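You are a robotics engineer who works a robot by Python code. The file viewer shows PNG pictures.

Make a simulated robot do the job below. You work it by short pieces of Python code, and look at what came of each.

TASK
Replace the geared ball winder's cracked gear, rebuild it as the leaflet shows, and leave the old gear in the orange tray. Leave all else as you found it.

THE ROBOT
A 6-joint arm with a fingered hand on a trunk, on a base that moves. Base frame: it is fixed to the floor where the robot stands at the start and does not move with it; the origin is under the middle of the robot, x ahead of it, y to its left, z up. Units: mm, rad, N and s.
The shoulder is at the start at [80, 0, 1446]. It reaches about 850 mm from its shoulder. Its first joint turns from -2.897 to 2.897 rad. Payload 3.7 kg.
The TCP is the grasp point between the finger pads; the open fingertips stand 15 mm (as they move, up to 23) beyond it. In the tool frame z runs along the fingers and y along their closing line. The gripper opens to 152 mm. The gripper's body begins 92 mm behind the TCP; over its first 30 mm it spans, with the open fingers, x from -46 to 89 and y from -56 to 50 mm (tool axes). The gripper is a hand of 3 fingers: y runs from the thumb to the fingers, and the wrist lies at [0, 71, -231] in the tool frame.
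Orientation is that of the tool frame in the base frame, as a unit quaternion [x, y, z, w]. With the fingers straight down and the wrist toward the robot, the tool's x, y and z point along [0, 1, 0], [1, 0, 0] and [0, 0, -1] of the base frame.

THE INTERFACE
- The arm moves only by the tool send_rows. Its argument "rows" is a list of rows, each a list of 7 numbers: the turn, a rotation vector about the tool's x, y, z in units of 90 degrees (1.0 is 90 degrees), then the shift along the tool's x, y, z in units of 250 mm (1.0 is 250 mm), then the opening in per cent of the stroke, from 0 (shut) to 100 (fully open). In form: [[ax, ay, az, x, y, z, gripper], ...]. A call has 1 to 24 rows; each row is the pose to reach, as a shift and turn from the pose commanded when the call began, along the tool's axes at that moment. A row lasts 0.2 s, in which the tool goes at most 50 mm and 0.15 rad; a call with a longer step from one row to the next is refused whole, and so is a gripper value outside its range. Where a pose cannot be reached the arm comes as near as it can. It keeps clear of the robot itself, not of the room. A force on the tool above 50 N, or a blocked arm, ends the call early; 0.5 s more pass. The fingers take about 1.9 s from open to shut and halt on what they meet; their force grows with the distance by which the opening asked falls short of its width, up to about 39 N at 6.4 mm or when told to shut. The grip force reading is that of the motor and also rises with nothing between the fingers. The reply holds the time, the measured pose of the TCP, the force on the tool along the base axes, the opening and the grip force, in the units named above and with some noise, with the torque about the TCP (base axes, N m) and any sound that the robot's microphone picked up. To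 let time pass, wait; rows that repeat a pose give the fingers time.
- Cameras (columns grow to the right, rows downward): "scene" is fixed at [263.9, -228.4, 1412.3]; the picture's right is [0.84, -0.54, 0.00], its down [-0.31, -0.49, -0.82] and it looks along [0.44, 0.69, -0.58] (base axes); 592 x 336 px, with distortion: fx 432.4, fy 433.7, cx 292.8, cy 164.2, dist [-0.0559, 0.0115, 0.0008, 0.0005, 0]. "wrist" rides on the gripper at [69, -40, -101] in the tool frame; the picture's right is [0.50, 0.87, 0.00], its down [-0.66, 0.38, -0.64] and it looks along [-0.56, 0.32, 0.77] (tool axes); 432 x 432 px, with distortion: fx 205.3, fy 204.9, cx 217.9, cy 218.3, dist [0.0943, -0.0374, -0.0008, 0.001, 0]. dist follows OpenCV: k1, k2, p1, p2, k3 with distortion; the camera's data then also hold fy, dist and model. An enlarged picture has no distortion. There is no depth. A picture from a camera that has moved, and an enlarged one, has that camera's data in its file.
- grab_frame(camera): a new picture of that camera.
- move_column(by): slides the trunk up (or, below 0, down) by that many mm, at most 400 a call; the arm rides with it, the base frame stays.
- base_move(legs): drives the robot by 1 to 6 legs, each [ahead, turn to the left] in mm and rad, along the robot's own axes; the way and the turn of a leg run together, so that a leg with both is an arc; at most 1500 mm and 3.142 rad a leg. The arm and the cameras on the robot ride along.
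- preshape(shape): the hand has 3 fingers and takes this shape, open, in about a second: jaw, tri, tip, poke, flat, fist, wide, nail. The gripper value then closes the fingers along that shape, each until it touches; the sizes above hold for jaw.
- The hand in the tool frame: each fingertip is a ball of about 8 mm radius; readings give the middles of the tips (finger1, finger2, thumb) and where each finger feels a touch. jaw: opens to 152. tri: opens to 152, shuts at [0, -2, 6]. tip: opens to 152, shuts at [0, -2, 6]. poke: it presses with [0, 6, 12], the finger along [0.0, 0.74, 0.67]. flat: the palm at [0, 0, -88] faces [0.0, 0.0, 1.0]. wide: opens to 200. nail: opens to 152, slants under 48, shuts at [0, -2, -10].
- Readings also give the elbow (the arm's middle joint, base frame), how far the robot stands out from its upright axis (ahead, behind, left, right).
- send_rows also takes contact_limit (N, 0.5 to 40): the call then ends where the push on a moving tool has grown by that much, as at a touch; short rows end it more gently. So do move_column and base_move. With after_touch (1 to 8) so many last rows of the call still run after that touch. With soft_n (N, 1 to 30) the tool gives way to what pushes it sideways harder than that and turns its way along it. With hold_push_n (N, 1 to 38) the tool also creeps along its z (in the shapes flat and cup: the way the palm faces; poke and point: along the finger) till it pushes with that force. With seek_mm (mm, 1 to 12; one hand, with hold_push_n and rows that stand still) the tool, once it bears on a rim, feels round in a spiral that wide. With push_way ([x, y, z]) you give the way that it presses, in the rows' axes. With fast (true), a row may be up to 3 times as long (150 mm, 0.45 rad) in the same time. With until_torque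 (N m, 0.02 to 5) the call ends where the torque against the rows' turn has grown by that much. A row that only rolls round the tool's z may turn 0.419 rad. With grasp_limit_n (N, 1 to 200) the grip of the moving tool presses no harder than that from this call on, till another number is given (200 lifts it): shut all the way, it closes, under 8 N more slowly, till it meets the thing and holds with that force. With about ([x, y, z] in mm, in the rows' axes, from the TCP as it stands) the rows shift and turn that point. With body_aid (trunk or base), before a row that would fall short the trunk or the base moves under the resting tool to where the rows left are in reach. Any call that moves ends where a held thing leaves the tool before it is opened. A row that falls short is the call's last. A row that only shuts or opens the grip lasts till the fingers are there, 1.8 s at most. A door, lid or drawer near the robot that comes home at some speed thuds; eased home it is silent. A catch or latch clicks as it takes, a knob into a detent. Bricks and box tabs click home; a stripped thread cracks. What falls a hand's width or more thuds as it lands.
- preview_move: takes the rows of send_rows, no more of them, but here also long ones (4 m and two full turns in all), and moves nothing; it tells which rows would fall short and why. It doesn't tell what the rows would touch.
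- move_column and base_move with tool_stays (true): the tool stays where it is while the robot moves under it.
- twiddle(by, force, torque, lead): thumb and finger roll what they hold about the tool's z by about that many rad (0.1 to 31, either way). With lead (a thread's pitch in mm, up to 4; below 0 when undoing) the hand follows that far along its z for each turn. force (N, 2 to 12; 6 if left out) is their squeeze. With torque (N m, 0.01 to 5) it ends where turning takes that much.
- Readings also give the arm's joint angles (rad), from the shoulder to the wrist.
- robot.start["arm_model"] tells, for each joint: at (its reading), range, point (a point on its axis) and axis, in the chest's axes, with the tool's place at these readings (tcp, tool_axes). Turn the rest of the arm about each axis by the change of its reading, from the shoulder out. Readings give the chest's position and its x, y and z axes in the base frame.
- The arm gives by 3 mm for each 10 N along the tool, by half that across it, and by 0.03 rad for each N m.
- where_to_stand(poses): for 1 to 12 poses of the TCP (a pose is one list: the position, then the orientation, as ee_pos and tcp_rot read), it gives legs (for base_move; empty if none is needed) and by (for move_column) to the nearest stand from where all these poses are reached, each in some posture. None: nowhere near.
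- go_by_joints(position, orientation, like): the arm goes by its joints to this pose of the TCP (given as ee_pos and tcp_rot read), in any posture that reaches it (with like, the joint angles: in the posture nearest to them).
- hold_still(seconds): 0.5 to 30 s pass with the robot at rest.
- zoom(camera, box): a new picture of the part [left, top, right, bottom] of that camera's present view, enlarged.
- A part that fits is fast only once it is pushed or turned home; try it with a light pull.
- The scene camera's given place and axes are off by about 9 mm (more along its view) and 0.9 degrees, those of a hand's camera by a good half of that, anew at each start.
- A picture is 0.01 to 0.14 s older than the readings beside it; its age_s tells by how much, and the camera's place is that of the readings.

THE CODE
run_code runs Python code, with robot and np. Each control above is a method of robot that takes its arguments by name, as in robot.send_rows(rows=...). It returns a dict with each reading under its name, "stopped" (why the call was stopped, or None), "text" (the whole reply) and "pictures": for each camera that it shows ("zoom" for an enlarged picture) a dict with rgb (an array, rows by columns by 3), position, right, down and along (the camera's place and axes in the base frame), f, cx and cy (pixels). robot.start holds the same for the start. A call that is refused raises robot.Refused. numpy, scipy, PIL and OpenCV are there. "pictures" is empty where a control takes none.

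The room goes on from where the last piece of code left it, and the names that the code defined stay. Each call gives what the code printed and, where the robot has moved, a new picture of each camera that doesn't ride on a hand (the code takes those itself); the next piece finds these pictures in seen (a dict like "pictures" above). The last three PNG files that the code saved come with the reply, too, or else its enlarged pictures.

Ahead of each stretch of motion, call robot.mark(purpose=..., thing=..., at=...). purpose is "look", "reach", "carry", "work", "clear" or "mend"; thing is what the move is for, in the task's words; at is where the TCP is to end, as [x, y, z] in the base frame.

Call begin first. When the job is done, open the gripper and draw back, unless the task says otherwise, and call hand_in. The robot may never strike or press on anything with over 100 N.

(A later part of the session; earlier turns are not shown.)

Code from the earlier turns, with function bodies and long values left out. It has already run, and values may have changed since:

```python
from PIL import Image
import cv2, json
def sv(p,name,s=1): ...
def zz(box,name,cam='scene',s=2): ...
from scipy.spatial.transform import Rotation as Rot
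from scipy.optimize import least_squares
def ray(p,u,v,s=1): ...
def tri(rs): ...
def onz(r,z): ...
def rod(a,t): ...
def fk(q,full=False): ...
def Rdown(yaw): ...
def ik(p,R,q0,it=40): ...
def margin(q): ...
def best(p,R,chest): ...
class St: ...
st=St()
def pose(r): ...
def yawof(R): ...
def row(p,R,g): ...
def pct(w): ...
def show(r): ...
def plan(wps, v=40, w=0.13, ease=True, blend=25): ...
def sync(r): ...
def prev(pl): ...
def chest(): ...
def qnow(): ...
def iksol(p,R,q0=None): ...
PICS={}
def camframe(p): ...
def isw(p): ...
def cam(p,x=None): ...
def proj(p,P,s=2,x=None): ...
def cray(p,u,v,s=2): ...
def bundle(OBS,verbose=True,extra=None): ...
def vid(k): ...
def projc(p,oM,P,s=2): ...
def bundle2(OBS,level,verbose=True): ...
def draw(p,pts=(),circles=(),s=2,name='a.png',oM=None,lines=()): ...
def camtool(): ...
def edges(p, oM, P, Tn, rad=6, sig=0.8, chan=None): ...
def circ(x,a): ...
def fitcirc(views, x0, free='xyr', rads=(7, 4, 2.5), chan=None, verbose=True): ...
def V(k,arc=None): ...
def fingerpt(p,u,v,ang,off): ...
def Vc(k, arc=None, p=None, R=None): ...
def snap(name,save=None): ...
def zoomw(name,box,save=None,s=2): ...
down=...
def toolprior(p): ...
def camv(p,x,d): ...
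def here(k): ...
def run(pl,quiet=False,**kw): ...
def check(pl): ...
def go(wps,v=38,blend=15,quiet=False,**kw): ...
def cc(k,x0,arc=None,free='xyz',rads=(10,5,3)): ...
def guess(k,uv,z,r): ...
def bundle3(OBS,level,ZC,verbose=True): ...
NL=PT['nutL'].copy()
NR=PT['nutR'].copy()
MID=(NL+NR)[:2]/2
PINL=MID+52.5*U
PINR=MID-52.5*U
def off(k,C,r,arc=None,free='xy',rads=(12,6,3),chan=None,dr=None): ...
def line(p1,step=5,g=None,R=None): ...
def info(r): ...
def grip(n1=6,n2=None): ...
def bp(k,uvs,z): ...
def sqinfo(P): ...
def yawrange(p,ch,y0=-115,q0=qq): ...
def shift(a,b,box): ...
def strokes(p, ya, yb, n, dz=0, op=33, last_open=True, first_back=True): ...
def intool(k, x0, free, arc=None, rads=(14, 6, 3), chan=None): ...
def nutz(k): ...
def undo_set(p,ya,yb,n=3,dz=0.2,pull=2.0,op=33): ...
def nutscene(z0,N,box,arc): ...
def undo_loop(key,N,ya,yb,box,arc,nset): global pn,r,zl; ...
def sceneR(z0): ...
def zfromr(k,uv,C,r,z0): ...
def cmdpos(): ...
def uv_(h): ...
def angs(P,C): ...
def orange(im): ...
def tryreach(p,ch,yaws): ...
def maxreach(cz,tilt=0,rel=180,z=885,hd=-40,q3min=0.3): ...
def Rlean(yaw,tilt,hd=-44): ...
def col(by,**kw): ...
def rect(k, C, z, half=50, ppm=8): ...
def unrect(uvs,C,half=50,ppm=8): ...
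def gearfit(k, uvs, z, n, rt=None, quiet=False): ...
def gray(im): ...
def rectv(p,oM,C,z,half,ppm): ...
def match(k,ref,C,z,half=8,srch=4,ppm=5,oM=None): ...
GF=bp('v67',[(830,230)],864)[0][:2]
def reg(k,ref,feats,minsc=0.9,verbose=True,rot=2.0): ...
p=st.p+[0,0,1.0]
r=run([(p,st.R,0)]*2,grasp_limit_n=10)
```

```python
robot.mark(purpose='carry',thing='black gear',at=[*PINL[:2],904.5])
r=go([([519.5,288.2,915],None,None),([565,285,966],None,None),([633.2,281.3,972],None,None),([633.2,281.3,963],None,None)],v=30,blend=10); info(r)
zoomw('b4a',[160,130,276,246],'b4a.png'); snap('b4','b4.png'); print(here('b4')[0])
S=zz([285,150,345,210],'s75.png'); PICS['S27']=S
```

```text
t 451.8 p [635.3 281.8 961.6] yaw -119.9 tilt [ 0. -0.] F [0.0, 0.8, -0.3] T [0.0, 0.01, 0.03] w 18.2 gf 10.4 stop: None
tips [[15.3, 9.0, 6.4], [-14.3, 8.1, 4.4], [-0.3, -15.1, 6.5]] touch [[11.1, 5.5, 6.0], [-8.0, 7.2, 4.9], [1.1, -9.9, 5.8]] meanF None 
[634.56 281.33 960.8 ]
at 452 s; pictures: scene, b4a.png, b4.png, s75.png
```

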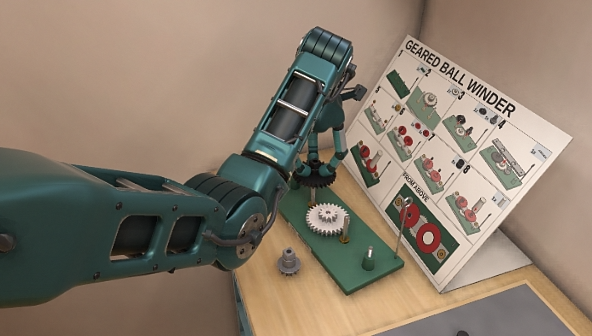

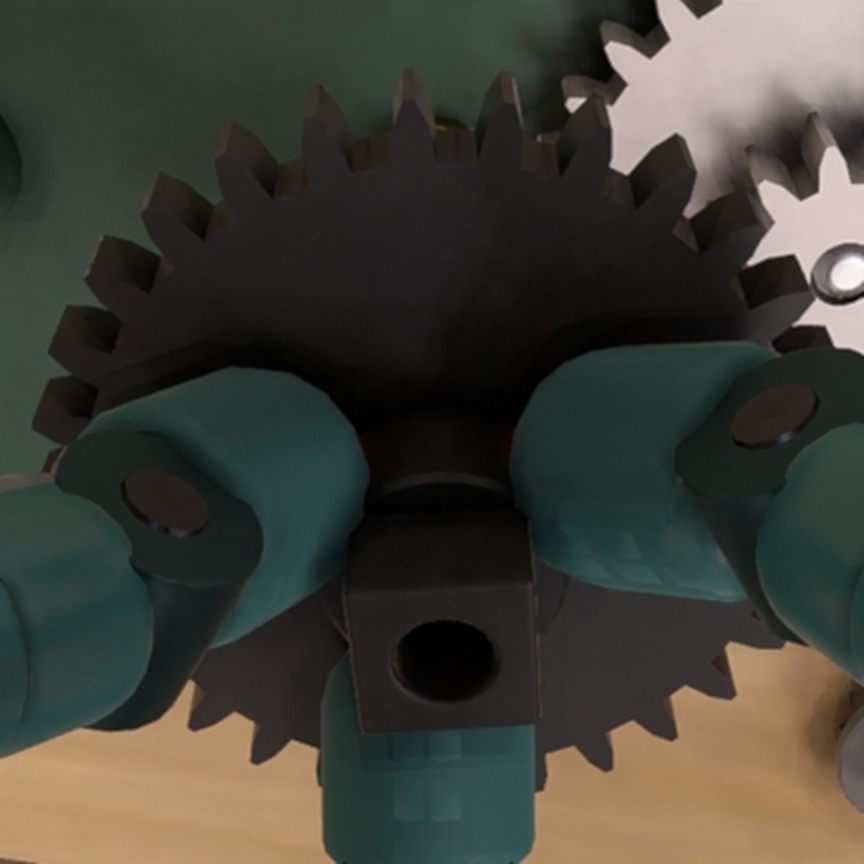

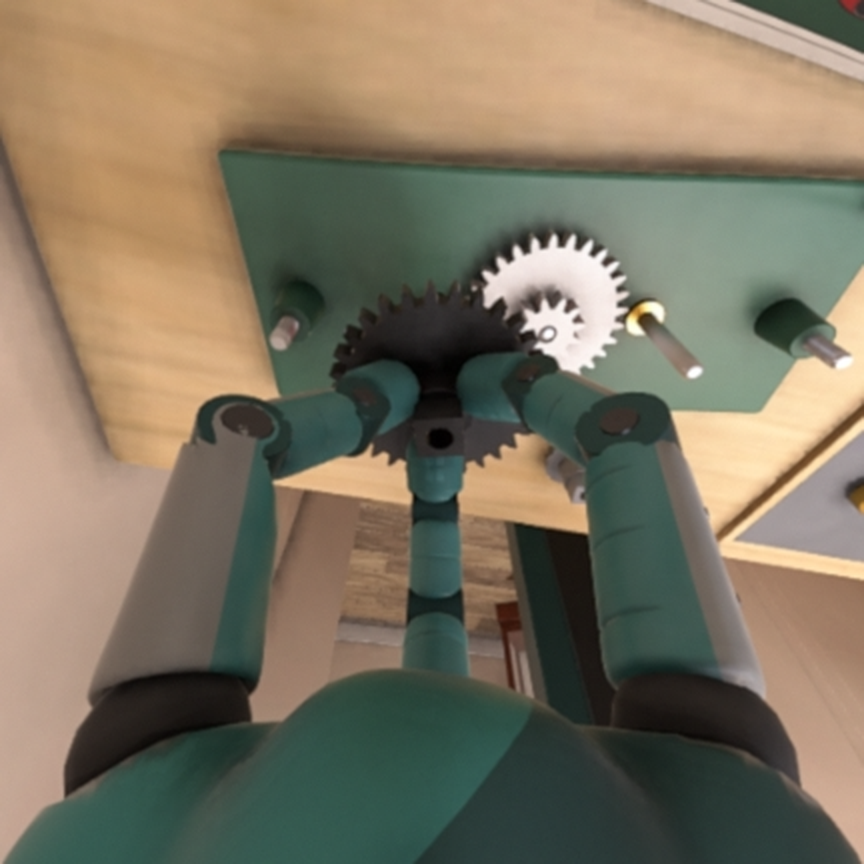

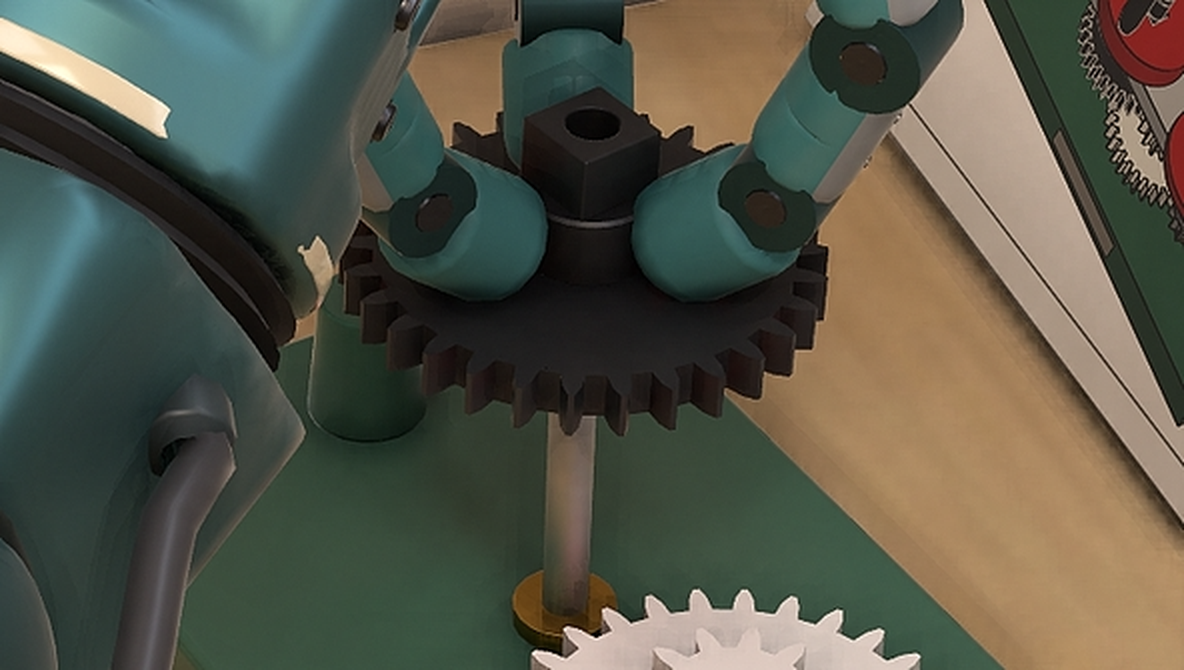

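```python
FL=[(NL[:2],909,6),(NR[:2],909,6),(NL[:2]+[9,-6],864,9),(NR[:2]+[9,6],864,9),(np.array([697.5,367.5]),864,8),(np.array([567.4,88.8]),864,8),(MID[:2],887,5),(PINR[:2],920,4)]
t,oMb=reg('b4','v57',FL,verbose=2); reg('v57','v55',FL); reg('v57','v56',FL); print(here('v55')[0],here('v56')[0],here('v57')[0])
print('hole in tool',[ (k,intool(k,[0,0,5.5,4.4],'xy',rads=(3,2))[:2].round(2)) for k in ('v56','v57','b4')])
def posefit(obs,x0,verbose=True):
    # obs: (pic,oM,uv list (2x), candidate model points); x: position, rotvec (deg)
    x=np.array(x0,float)
    def W(x,M): return x[:3]+M@Rot.from_rotvec(np.radians([x[3],x[4],0])).as_matrix().T.dot(np.eye(3)) if False else x[:3]+(Rot.from_rotvec(np.radians([x[3],x[4],0]))*Rot.from_rotvec([0,0,np.radians(x[5])])).apply(M)
    for it in range(3):
        A=[]
        for p,oM,uv,M in obs:
            uv=np.array(uv,float); pr=projc(p,oM,W(x,M),2); j=np.linalg.norm(uv[:,None]-pr[None],axis=2).argmin(1); A.append((p,oM,uv,M[j]))
        s=least_squares(lambda y:np.concatenate([(projc(p,oM,W(y,M),2)-uv).ravel() for p,oM,uv,M in A]),x,loss='soft_l1',f_scale=1.5); x=s.x
    if verbose: print('pose',x.round(2),'rms px',np.std(s.fun).round(2))
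    return x,(lambda P:W(x,np.atleast_2d(np.array(P,float))))
def ring(n,r,z,ph=0): a=np.radians(ph+np.arange(n)*360/n); return np.c_[r*np.cos(a),r*np.sin(a),np.full(n,z)]
Mb=np.vstack([ring(30,39.85,0),ring(4,11.15,24,45)])
wp=[(411,99),(510,101),(606,125),(693,172),(768,228),(813,291),(311,118),(219,157),(144,212),(87,278),(50,349),(34,424),(733,695),(673,739),(607,768),(258,764),(191,727),(347,591),(533,581),(542,724),(359,732)]
sp=[(587,163),(659,130),(599,86),(525,118),(341,273),(362,303),(386,330),(423,352),(470,368),(520,378),(570,378),(623,377),(676,368),(723,351),(766,330),(797,304),(818,277),(828,248),(456,123),(691,127)]
d=t-here('b4')[0]; o=V('b4a')[1]
x,Wb=posefit([(PICS['b4a'],(o[0]+d,o[1]),wp,Mb)],[634,281,942.5,0,0,2]); print(Wb([[0,0,24],[0,0,0],[0,0,-17.7]]))
x,Wb=posefit([(PICS['S27'],V('S27')[1],sp,Mb)],[634,281,942.5,0,0,2]); print(Wb([[0,0,24],[0,0,0],[0,0,-17.7]]))
x,Wb=posefit([(PICS['b4a'],(o[0]+d,o[1]),wp,Mb),(PICS['S27'],V('S27')[1],sp,Mb)],[634,281,942.5,0,0,2]); print(Wb([[0,0,24],[0,0,0],[0,0,-17.7]]))
print('pin in scene',proj(PICS['S27'],np.array([[*PINL[:2],z] for z in (868.3,900,920)])))
```

```text
[637. 348.] 909 [ 0.71 -0.27] 0.97
   [625. 109.] 909 [ 1.97 -1.6 ] 0.93
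   [646. 342.] 864 [ 0.75 -0.39] 0.99
   [634. 115.] 864 [ 0.91 -0.2 ] 1.0
   [698. 368.] 864 [ 0.96 -0.38] 1.0
   [567.  89.] 864 [ 1.   -0.15] 1.0
   [631. 228.] 887 [ 0.62 -0.13] 0.64
   [628. 176.] 920 [ 0.93 -0.27] 0.99
b4 v57 n 7 corr [-0.94  0.41 -0.04 -0.63 -0.33 -0.53] res 1.1 tool [633.61 281.74 960.76]
v57 v55 n 4 corr [ 0.33 -0.46  1.16  0.25 -0.33  0.11] res 0.35 tool [633.66 279.92 958.78]
v57 v56 n 5 corr [-0.25  0.15  0.13  0.32 -0.02 -0.46] res 0.24 tool [633.09 280.54 957.75]
[633.74 282.17 904.56] [633.14 282.56 929.6 ] [633.33 280.38 957.62]
hole in tool [('v56', array([ 0.03, -1.73])), ('v57', array([-0.06, -2.25])), ('b4', array([-0.16, -1.66]))]
pose [633.43 280.42 943.83   0.29   1.18   4.1 ] rms px 1.92
[[633.93 280.29 967.82]
 [633.43 280.42 943.83]
 [633.07 280.51 926.13]]
pose [637.25 284.7  940.6   -2.08   2.17   4.12] rms px 6.24
[[638.15 285.57 964.57]
 [637.25 284.7  940.6 ]
 [636.58 284.06 922.93]]
pose [633.91 280.33 944.81  -0.41   1.49   4.27] rms px 6.02
[[634.53 280.5  968.8 ]
 [633.91 280.33 944.81]
 [633.45 280.21 927.11]]
pin in scene [[565.17 601.02]
 [570.54 458.01]
 [574.05 364.37]]
at 452 s; pictures: none, as the robot has not moved
```

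```python
R1=Rot.from_rotvec([0,np.radians(-1.0),0]).as_matrix()@Rdown(-122)
xy=st.p[:2]+[-1.4,0.5]
pl=[(np.r_[xy,z],R1,0) for z in (961,958.5,956,953,949,944,939,934,929,924,920,917)]
r=run(pl,contact_limit=4); info(r); print(st.p)
zoomw('b5a',[160,130,290,260],'b5a.png'); snap('b5'); print(here('b5')[0])
S=zz([295,180,345,230],'s76.png'); PICS['S28']=S
```

```text
t 454.7 p [633.5 281.2 915.7] yaw -122.2 tilt [1.23 0.12] F [0.4, 0.9, -0.4] T [0.01, -0.02, 0.03] w 18.1 gf 10.0 stop: None
tips [[15.3, 9.0, 6.4], [-14.3, 8.1, 4.4], [-0.3, -15.1, 6.5]] touch [[10.6, 5.9, 5.6], [-8.0, 6.6, 5.6], [1.1, -10.0, 6.3]] meanF None 
[631.8 281.8 917. ]
[633.21 282.21 915.26]
at 455 s; pictures: scene, b5a.png, s76.png
```

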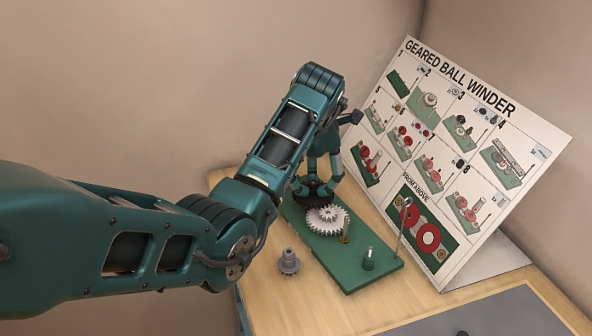

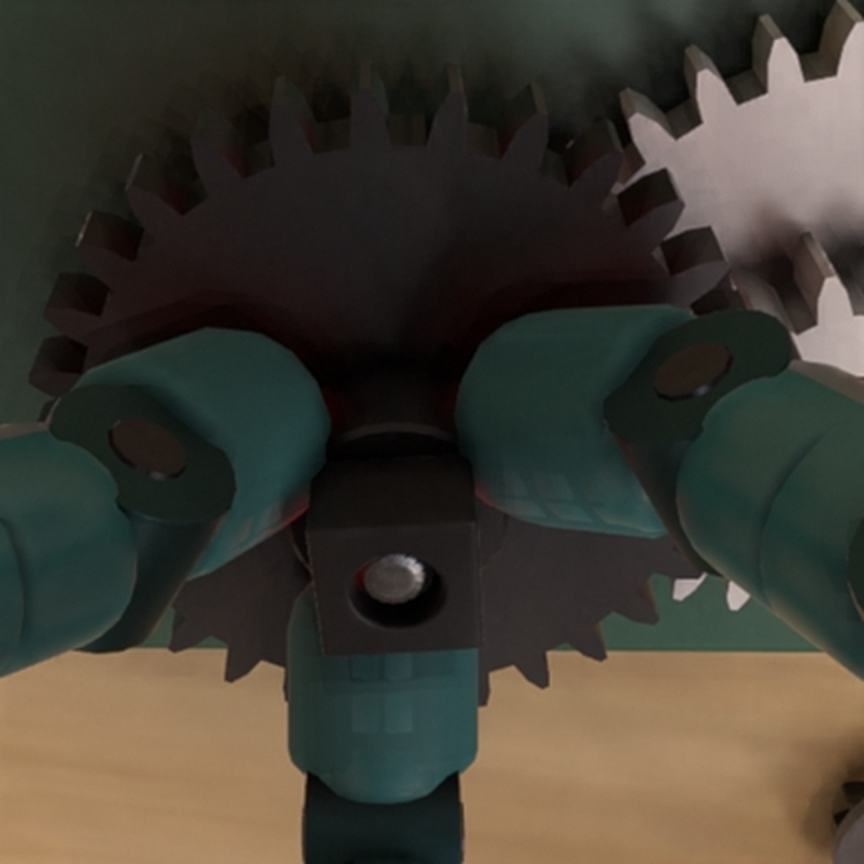

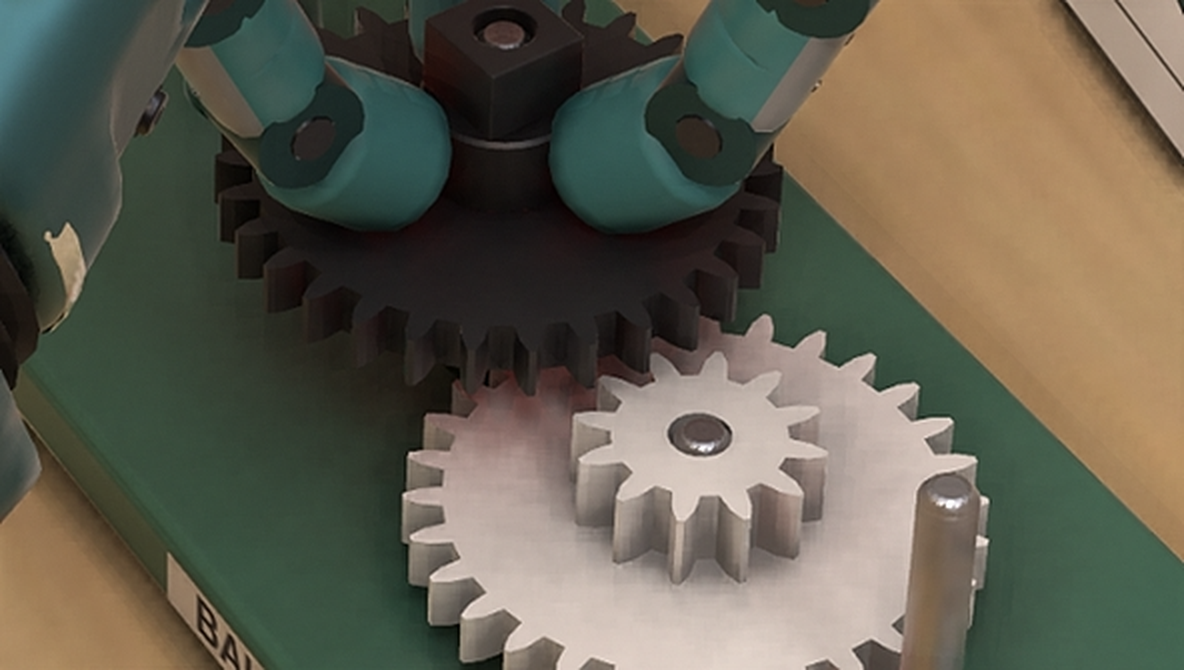

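```python
r=down(902.5,step=2.5,limit=3.5); info(r); print(st.p)
snap('b6'); print(here('b6')[0])
S=zz([295,180,345,230],'s77.png'); PICS['S29']=S
```

```text
t 456.7 p [633.1 280.8 902. ] yaw -122.2 tilt [1.23 0.12] F [0.0, 0.8, 0.9] T [0.01, -0.01, -0.01] w 18.6 gf 10.5 stop: stopped in row 6: the force on the tool changed by as much as was asked; the commanded pose now lies on the row's line, as far along as the tool got
tips [[14.9, 9.1, 6.7], [-14.3, 8.1, 4.4], [-0.3, -15.1, 6.5]] touch [[11.3, 5.5, 5.5], [-9.5, 7.3, 6.3], [0.9, -10.2, 5.5]] meanF None 
[631.8 281.8 902.5]
[632.79 281.78 902.4 ]
at 457 s; pictures: scene, s77.png
```

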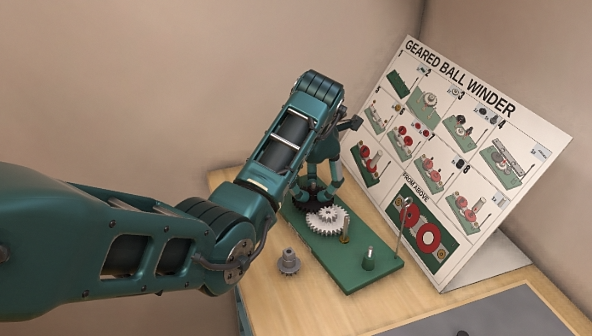

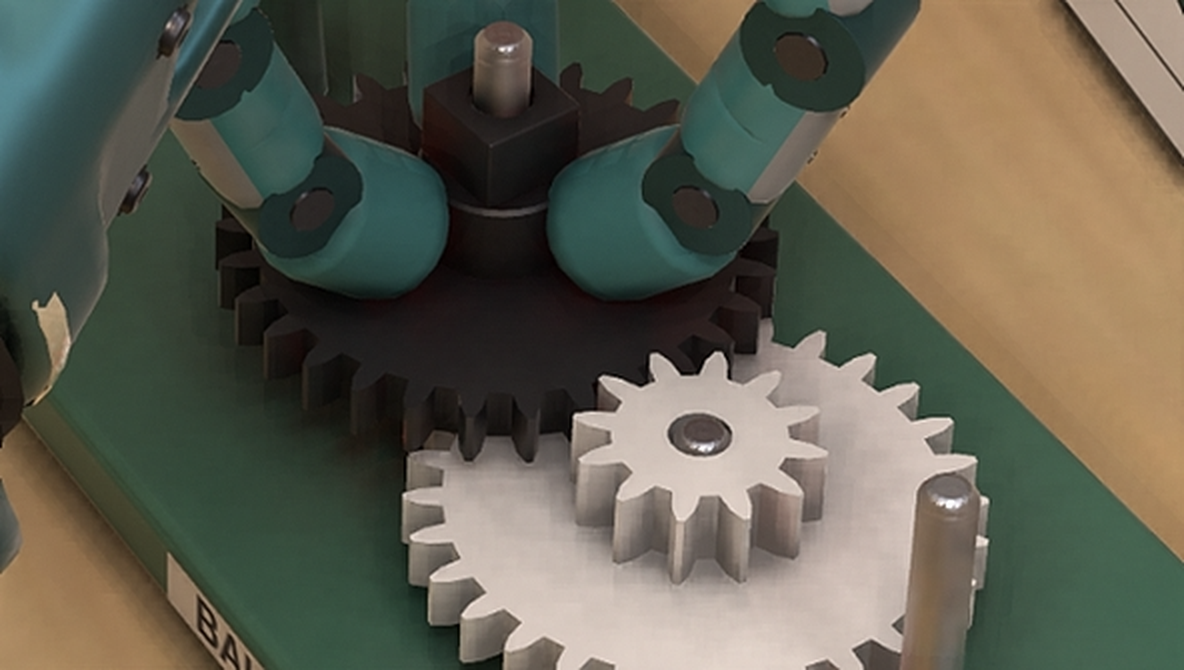

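```python
robot.mark(purpose='clear',thing='black gear',at=[*PINL[:2],945])
r=run([(st.p+[0,0,1.0],st.R,pct(30)),(st.p+[0,0,2.5],st.R,pct(35))],quiet=True)
r=go([(np.r_[st.p[:2],930],-120,None),(np.r_[st.p[:2],948],-120,None)],v=25); info(r)
snap('b7','b7.png')
robot.mark(purpose='reach',thing='grey pinion',at=[519.5,185,879])
r=go([([600,262,950],None,None),([530,195,938],None,None),([518.5,184.8,922],None,None),([518.5,184.8,903],None,None)],v=34,blend=10); info(r)
zoomw('p1a',[185,150,255,220],'p1a.png'); snap('p1'); print(here('p1')[0])
S=zz([285,175,355,245],'s78.png'); PICS['S30']=S
```

```text
t 459.4 p [633.3 281.5 946.9] yaw -120.0 tilt [-0.03 -0.11] F [0.2, -0.2, 0.2] T [-0.03, 0.0, 0.0] w 34.9 gf 0.1 stop: None
tips [[21.2, 13.0, 6.6], [-22.0, 13.6, 5.9], [0.0, -25.6, 6.7]] touch None meanF None 
t 461.3 p [518.2 184.7 902.6] yaw -120.0 tilt [-0.03 -0.11] F [0.2, -0.5, -0.2] T [0.01, -0.01, 0.02] w 34.9 gf 0.0 stop: None
tips [[21.2, 13.0, 6.6], [-22.0, 13.6, 5.9], [0.0, -25.6, 6.7]] touch None meanF None 
[518.29 184.62 901.81]
at 461 s; pictures: scene, b7.png, p1a.png, s78.png
```

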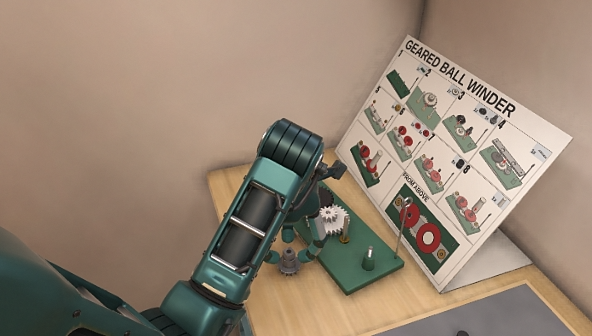

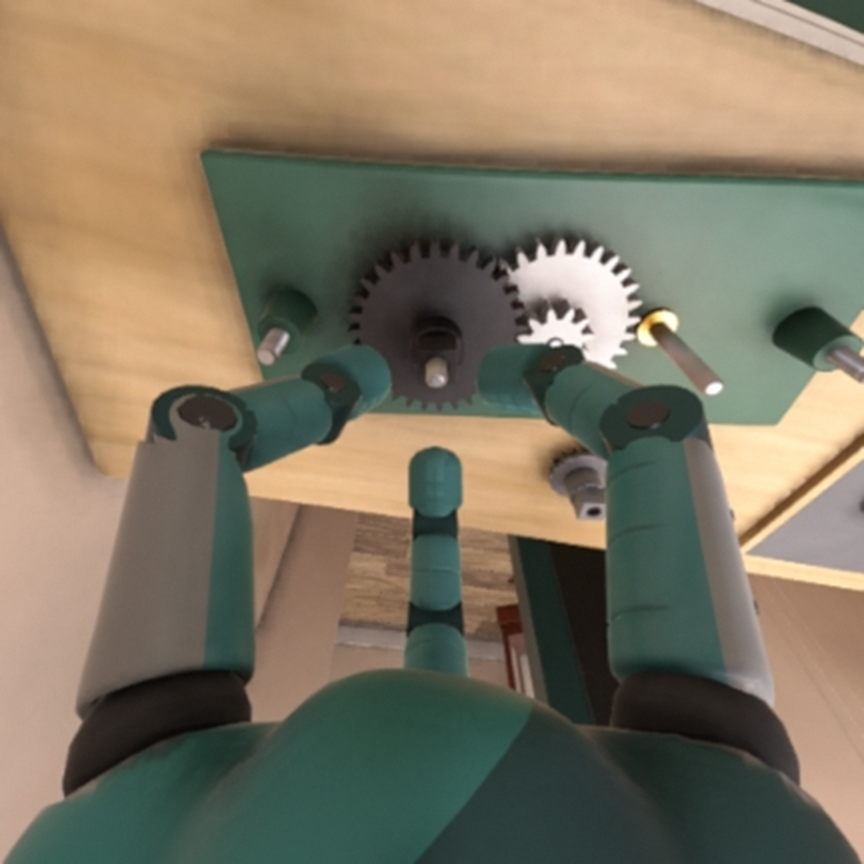

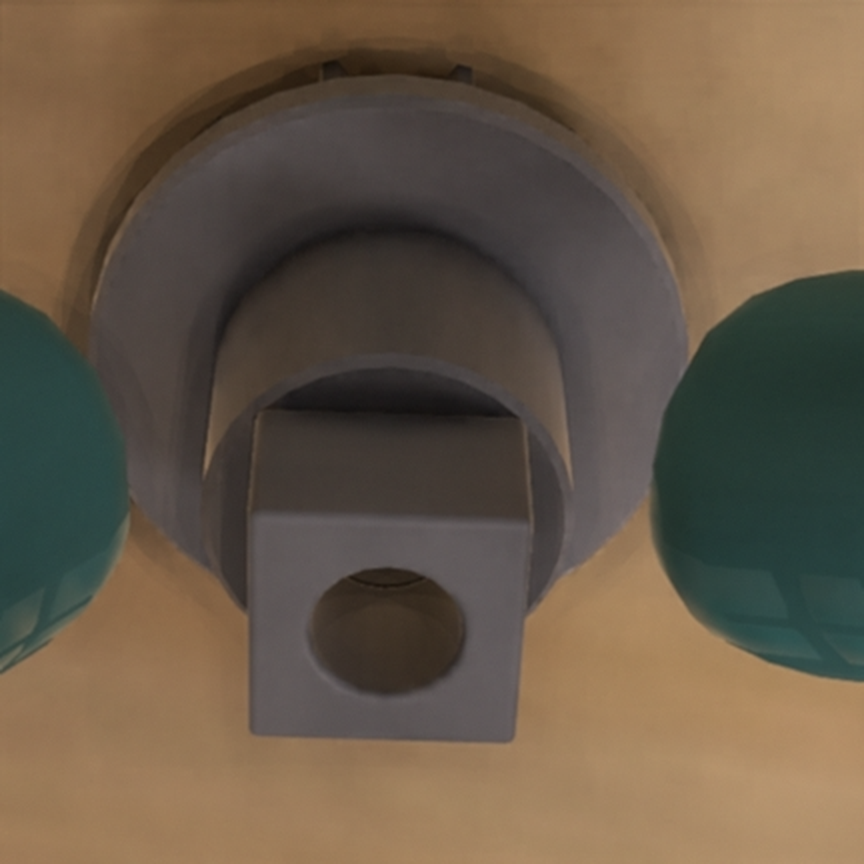

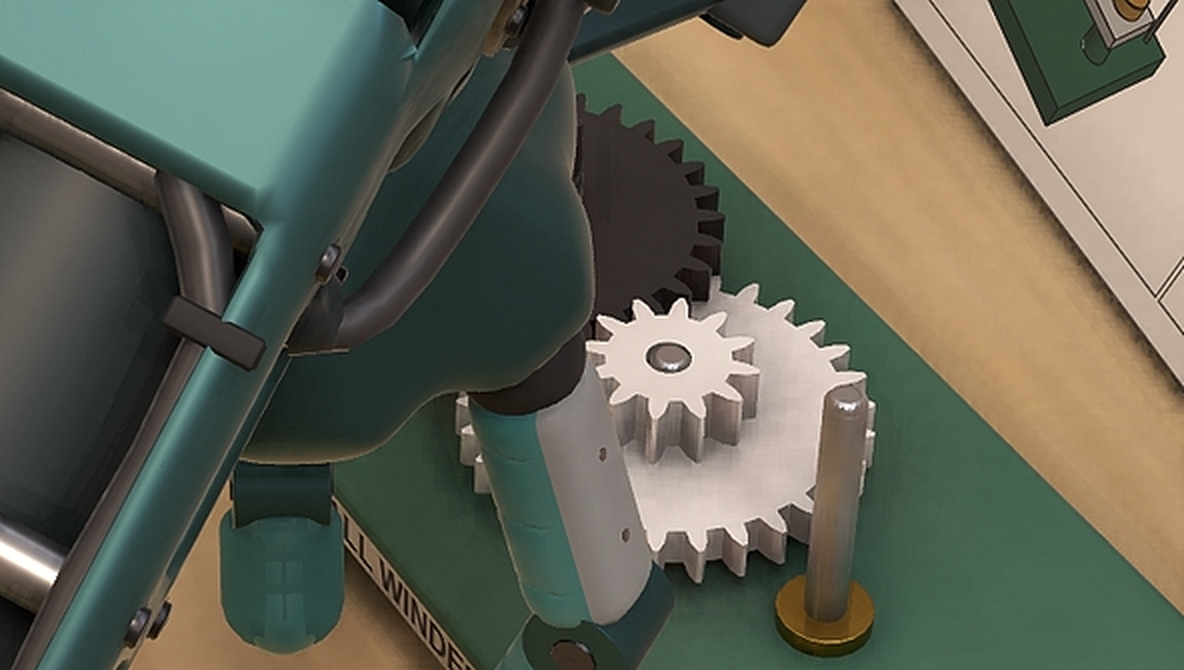

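```python
for z in (888.3,889.3): print(sqinfo(bp('p1a',[(251,511),(531,520),(514,743),(250,736)],z)))
print(here('p1a')[0])
gearfit('S30',[(755,285),(790,301),(823,321),(849,346),(864,376),(780,537),(742,548),(699,553),(657,552),(459,397),(463,430),(476,460)],876.2,30)
c=sqinfo(bp('p1a',[(251,511),(531,520),(514,743),(250,736)],888.8))[0][:2]-here('p1a')[0][:2]; print(c)
xy=st.p[:2]+np.clip(c,-3,3)
r=run(line(np.r_[xy,888],step=8),quiet=True)
r=down(879.8,step=3,limit=2.5); info(r)
r=run([(st.p,st.R,0)]*2,grasp_limit_n=6); info(r)
r=run([(st.p,st.R,0)]*2,grasp_limit_n=10); info(r)
zoomw('p2a',[185,165,255,235],'p2a.png'); snap('p2'); print(here('p2')[0])
```

```text
(array([518.02, 185.57, 888.3 ]), np.float64(-2.479592340777291), array([16.01, 15.85, 15.95, 16.  ]))
(array([518.73, 185.56, 889.3 ]), np.float64(-2.4795923407773257), array([15.88, 15.72, 15.82, 15.87]))
[518.29 184.62 901.81]
centre [630.3  228.78] phase 2.84 r 39.84 rms 0.50
[0.08 0.95]
t 463.1 p [519.  185.5 879.6] yaw -120.0 tilt [-0.03 -0.11] F [0.0, -0.9, -0.1] T [-0.04, 0.02, 0.0] w 34.9 gf 0.0 stop: None
tips [[21.2, 13.0, 6.6], [-22.0, 13.6, 5.9], [0.0, -25.6, 6.7]] touch None meanF None 
t 464.8 p [519.1 185.6 879.6] yaw -120.0 tilt [-0.03 -0.11] F [-0.1, 0.6, 0.2] T [0.0, 0.02, 0.02] w 17.6 gf 5.3 stop: None
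tips [[16.6, 9.1, 5.9], [-15.0, 8.8, 5.7], [0.2, -14.6, 5.5]] touch [[10.7, 6.3, 6.2], [-9.2, 7.8, 5.6], [1.3, -9.0, 5.5]] meanF [0.08, 0.01, 0.41] 
t 465.7 p [519.1 185.6 879.7] yaw -120.0 tilt [-0.03 -0.11] F [-0.7, 0.1, 0.1] T [-0.03, 0.0, 0.03] w 17.5 gf 10.4 stop: None
tips [[16.6, 9.1, 5.9], [-15.4, 9.1, 4.6], [-0.1, -13.4, 6.2]] touch [[11.1, 5.3, 6.3], [-8.4, 7.4, 5.4], [0.4, -8.9, 6.2]] meanF [0.05, 0.08, 0.19] 
[519.1  185.42 879.65]
at 466 s; pictures: scene, p2a.png
```

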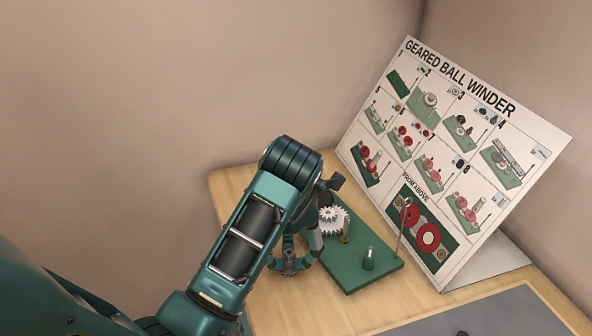

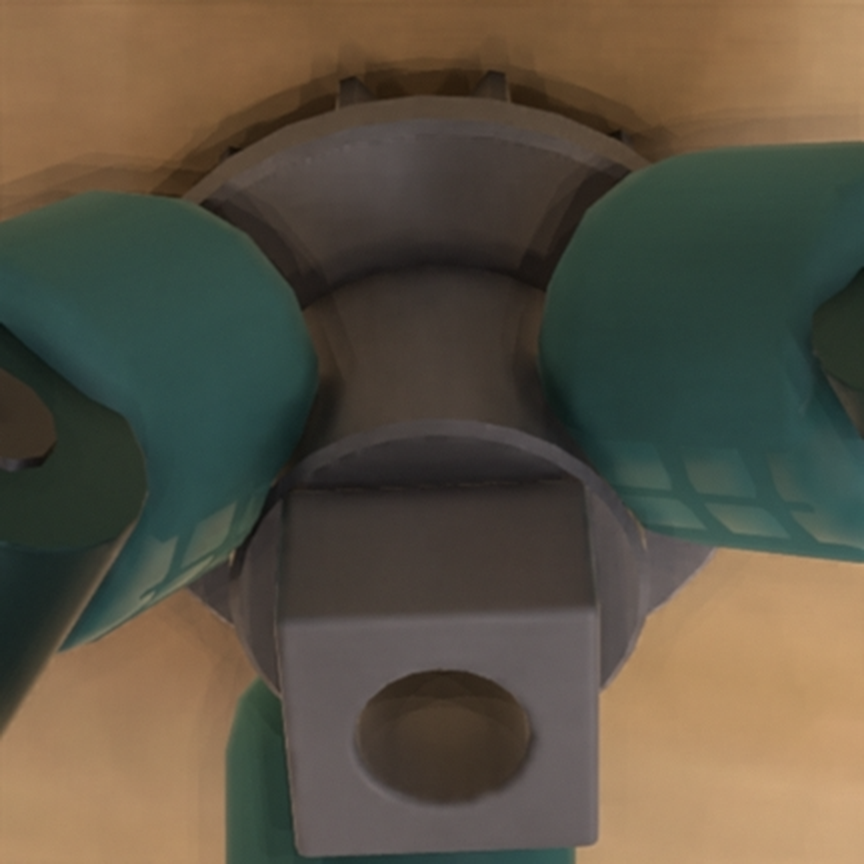

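```python
robot.mark(purpose='carry',thing='grey pinion',at=[*PINR[:2],901])
r=go([([519,185.5,912],None,None),([570,181,962],None,None),([628.3,177,968],-123,None),([628.3,177,959],-123,None)],v=30,blend=10); info(r)
zoomw('p3a',[180,160,265,245],'p3a.png'); snap('p3','p3.png'); print(here('p3')[0])
S=zz([322,180,372,230],'s79.png'); PICS['S31']=S
```

```text
t 467.6 p [627.7 177.3 958.8] yaw -123.1 tilt [-0.07 -0.22] F [0.9, -0.2, 0.0] T [0.0, -0.01, 0.02] w 17.6 gf 10.1 stop: None
tips [[16.6, 9.1, 5.9], [-15.4, 9.1, 4.6], [-0.1, -13.4, 6.2]] touch [[10.6, 5.7, 6.8], [-9.4, 8.5, 5.0], [1.0, -9.6, 5.4]] meanF None 
[627.74 177.43 958.17]
at 468 s; pictures: scene, p3a.png, p3.png, s79.png
```

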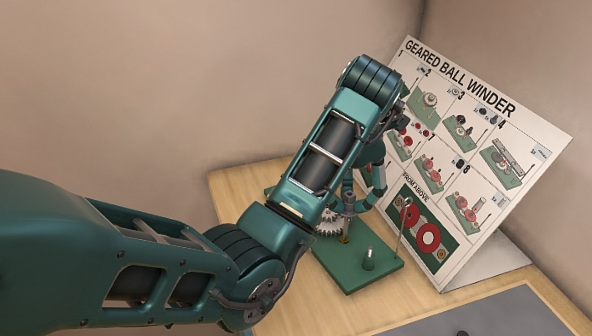

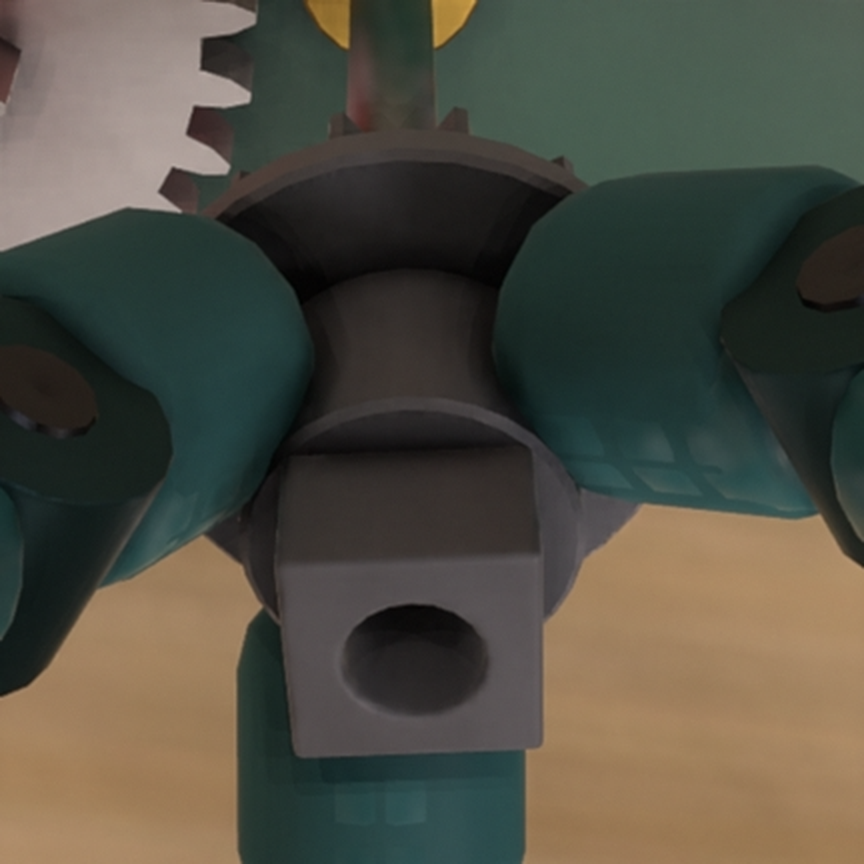

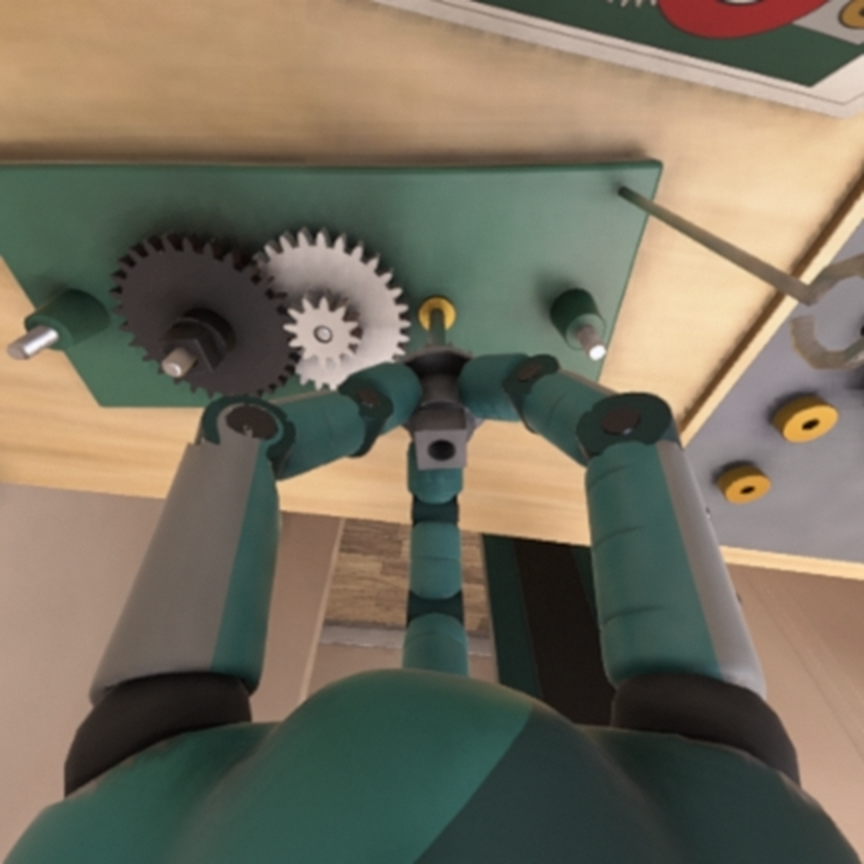

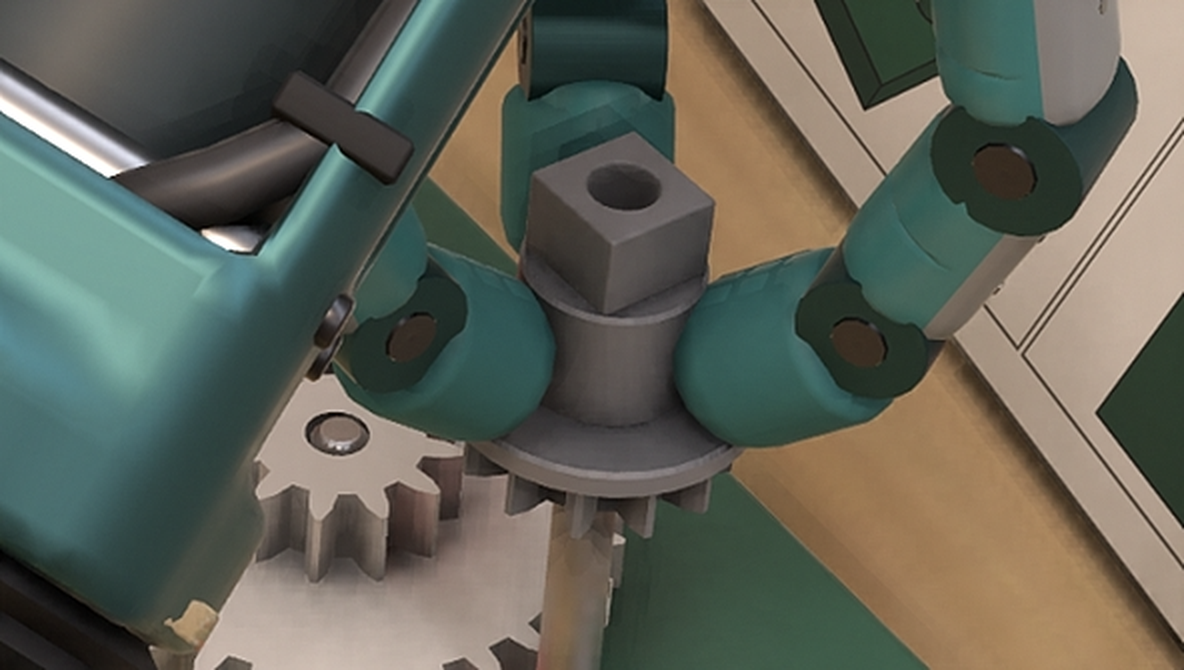

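```python
Mp=np.vstack([ring(12,17.4,0,15),ring(4,11.2,41.7,45)])
wp=[(277,566),(541,553),(543,745),(297,758),(337,112),(460,108),(562,157),(243,172)]
sp=[(610,245),(715,200),(636,130),(532,175),(508,515),(578,538),(648,538),(704,512)]
FR=[(NL[:2],909,6),(NR[:2],909,6),(NL[:2]+[9,-6],864,9),(NR[:2]+[9,6],864,9),(GF,864,6),(PINR[:2]+[4,0],868.3,8),(np.array([684,80.]),864,8)]
t,oMp=reg('p3','v64',FR,verbose=2)
print('washer',fitcirc([V('p3')],[*PINR[:2],868.3,9.3],'xyr',rads=(3,2)),fitcirc([V('v64')],[*PINR[:2],868.3,9.3],'xyr',rads=(3,2)),PINR)
for nm,ob in (('wrist',[(PICS['p3a'],V('p3a')[1],wp,Mp)]),('scene',[(PICS['S31'],V('S31')[1],sp,Mp)]),('both',[(PICS['p3a'],V('p3a')[1],wp,Mp),(PICS['S31'],V('S31')[1],sp,Mp)])):
    x,Wp=posefit(ob,[628,176.5,926,0,0,0]); print(nm,Wp([[0,0,41.7],[0,0,0]]).round(2).tolist())
print('pin in scene',proj(PICS['S31'],np.array([[*PINR[:2],z] for z in (900,920,926)])),'pin in wrist',projc(PICS['p3a'],V('p3a')[1],np.array([[*PINR[:2],z] for z in (880,900,926)])))
```

```text
[637. 348.] 909 None 0.0
   [625. 109.] 909 [-1.79 -0.44] 0.99
   [646. 342.] 864 [-1.58  0.1 ] 0.97
   [634. 115.] 864 [-1.68 -0.48] 1.0
   [675.  94.] 864 [-1.75 -0.69] 0.99
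   [632. 176.] 868.3 [-1.64 -0.32] 0.99
   [684.  80.] 864 [-1.62 -0.64] 1.0
p3 v64 n 6 corr [ 1.5   0.31 -0.52  0.21  0.1   0.54] res 0.17 tool [629.23 177.74 957.65]
circle [627.31 176.82 868.3    8.91] n 72 med 0.06
circle [628.99 177.11 868.3    8.84] n 79 med 0.1
washer [627.31 176.82 868.3    8.91] [628.99 177.11 868.3    8.84] [628.31 176.05]
pose [625.77 175.44 927.34  -0.21   0.64  -0.21] rms px 2.38
wrist [[626.24, 175.59, 969.04], [625.77, 175.44, 927.34]]
pose [630.93 178.   924.25  -0.35   0.83  -0.97] rms px 1.27
scene [[631.54, 178.25, 965.94], [630.93, 178.0, 924.25]]
pose [626.69 174.79 928.69  -0.71   1.06   1.51] rms px 4.93
both [[627.46, 175.31, 970.38], [626.69, 174.79, 928.69]]
pin in scene [[573.26 604.61]
 [584.96 488.34]
 [588.54 452.72]] pin in wrist [[395.12  16.91]
 [396.79 115.3 ]
 [399.43 271.  ]]
at 468 s; pictures: none, as the robot has not moved
```

```python
R1=Rdown(-124.2); xy=st.p[:2]+[0.4,1.3]
pl=[(np.r_[xy,z],R1,0) for z in (957.5,955,952.5,949.5,945,940,934,928,922,916,912,909,906,903.5,901.5,899.5)]
r=run(pl,contact_limit=4); info(r); print(st.p)
snap('p4','p4.png'); print(here('p4')[0])
S=zz([320,205,370,255],'s80.png'); PICS['S32']=S
```

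```text
t 471.5 p [628.9 177.3 899.9] yaw -124.2 tilt [ 0.19 -0.18] F [0.0, -1.3, -0.1] T [0.0, -0.01, 0.0] w 17.3 gf 10.2 stop: None
tips [[16.6, 9.1, 5.9], [-15.4, 9.1, 4.6], [-0.1, -13.4, 6.2]] touch [[11.2, 6.1, 6.0], [-8.9, 7.8, 6.7], [0.9, -9.4, 6.7]] meanF None 
[628.7 178.3 899.5]
[629.04 177.29 899.  ]
at 471 s; pictures: scene, p4.png, s80.png
```

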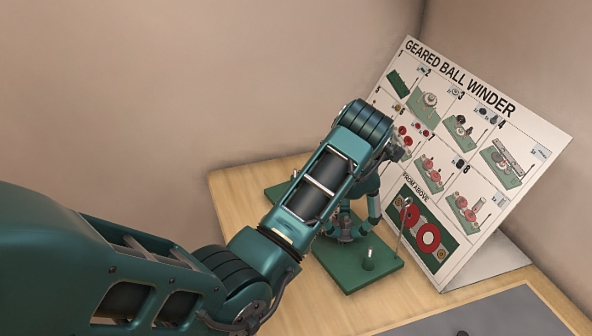

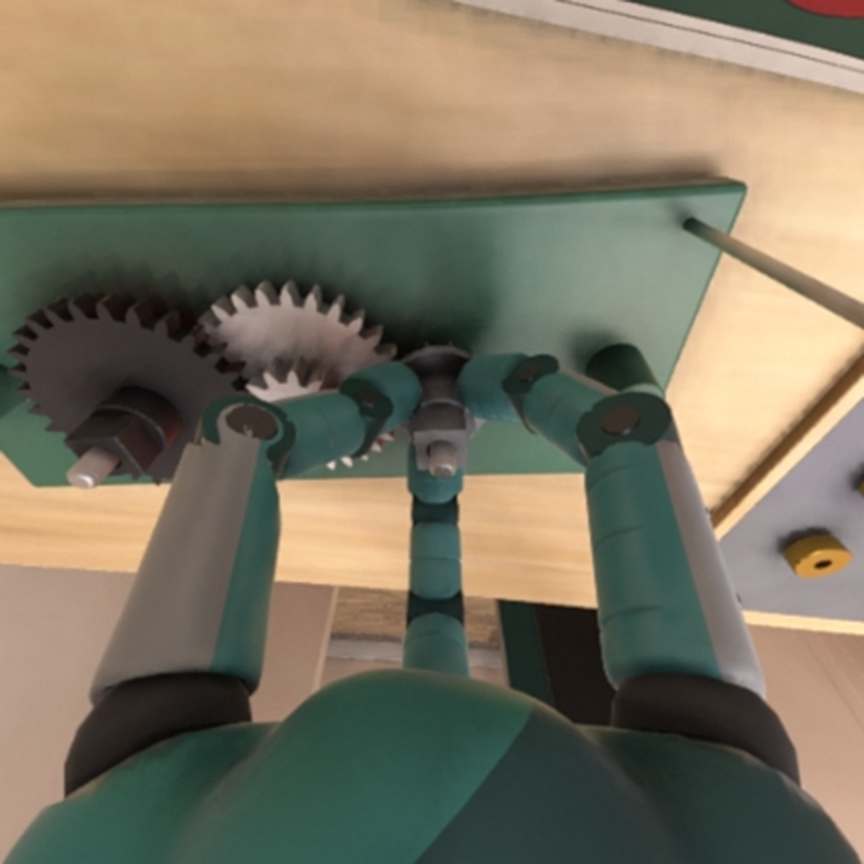

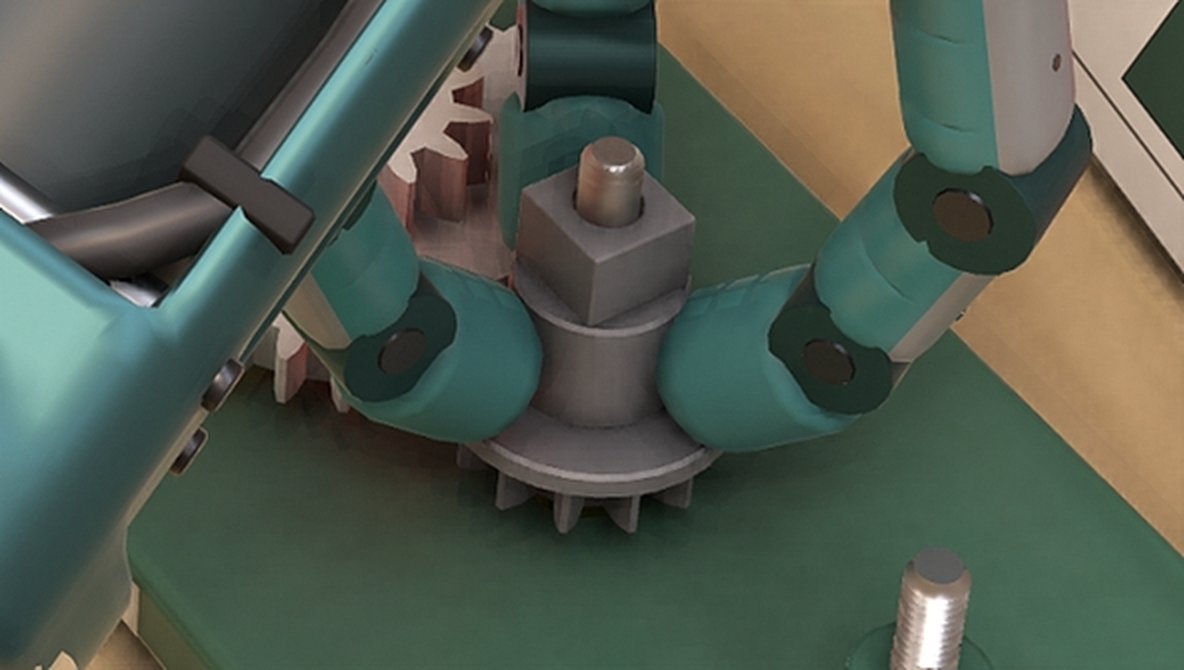

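```python
print(angs(bp('S32',[(596,262),(695,217),(523,191)],910),PINR))
r=down(897.0,step=1.3,limit=2.5); info(r); print(st.p)
S=zz([320,205,370,255],'s81.png'); PICS['S33']=S
```

```text
(array([-135.9,  -36.7,  126.3]), array([ 9.2, 11.2, 10.9]))
t 472.9 p [630.1 178.1 899. ] yaw -124.2 tilt [ 0.19 -0.18] F [-0.9, -0.1, 0.7] T [-0.04, 0.01, 0.01] w 16.9 gf 10.4 stop: stopped in row 2: the force on the tool changed by as much as was asked; the commanded pose now lies on the row's line, as far along as the tool got
tips [[16.6, 9.1, 5.9], [-15.4, 9.1, 4.6], [-0.1, -13.4, 6.2]] touch [[11.1, 5.8, 5.2], [-8.9, 7.8, 6.4], [1.1, -9.1, 6.3]] meanF None 
[628.7 178.3 899. ]
at 473 s; pictures: scene, s81.png
```

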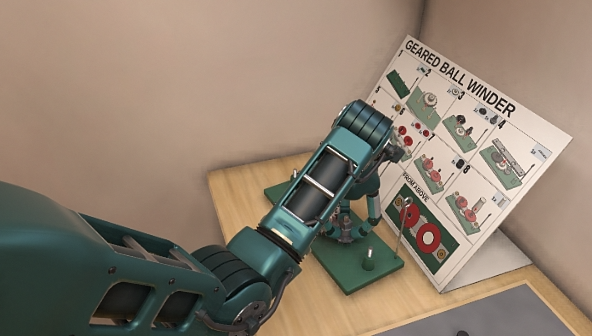

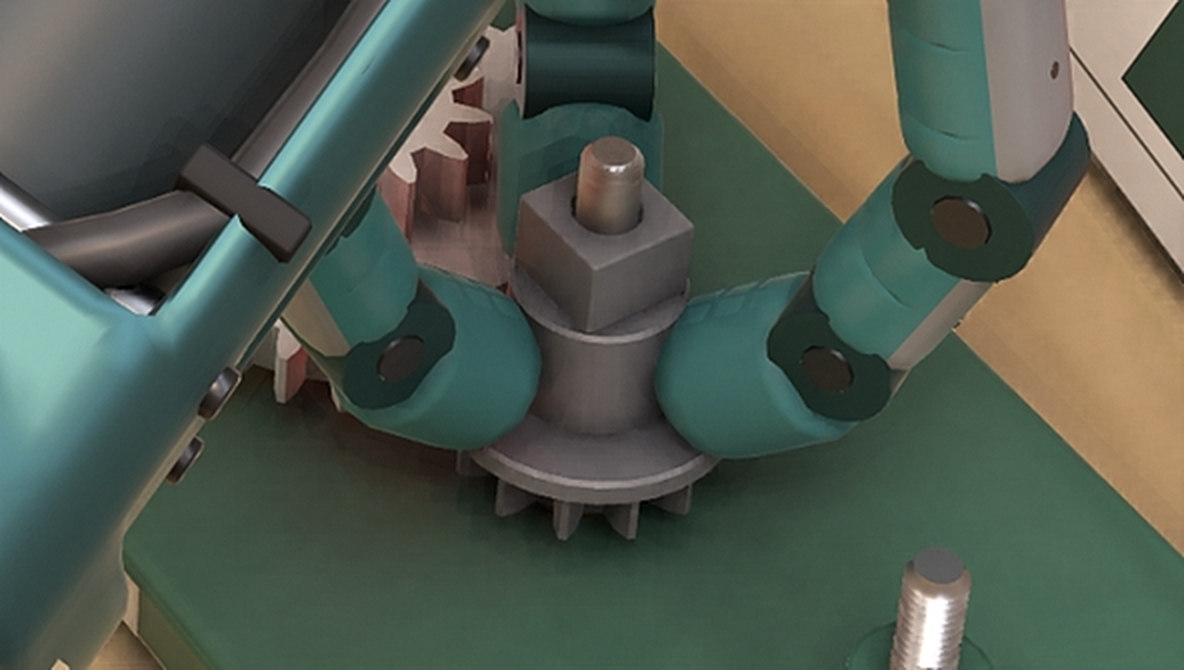

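```python
ks=['v38','v39a','v40a','v41a','v42a','v43a','v44a','v45a','v46a','v47a','v48a','v49a','v50a','v51a','m15','m17']
ims=[]
for k in ks:
    im=cv2.resize(PICS[k]['rgb'],(324,324)).copy(); t,R=here(k)
    cv2.putText(im,'%s %.0f %.0f %.0f y%.0f'%(k,*t,yawof(R)),(3,14),0,0.45,(255,255,0),1); ims.append(im)
Image.fromarray(np.vstack([np.hstack(ims[i:i+4]) for i in range(0,16,4)])).save('a.png')
```

```text
at 473 s; pictures: a.png
```

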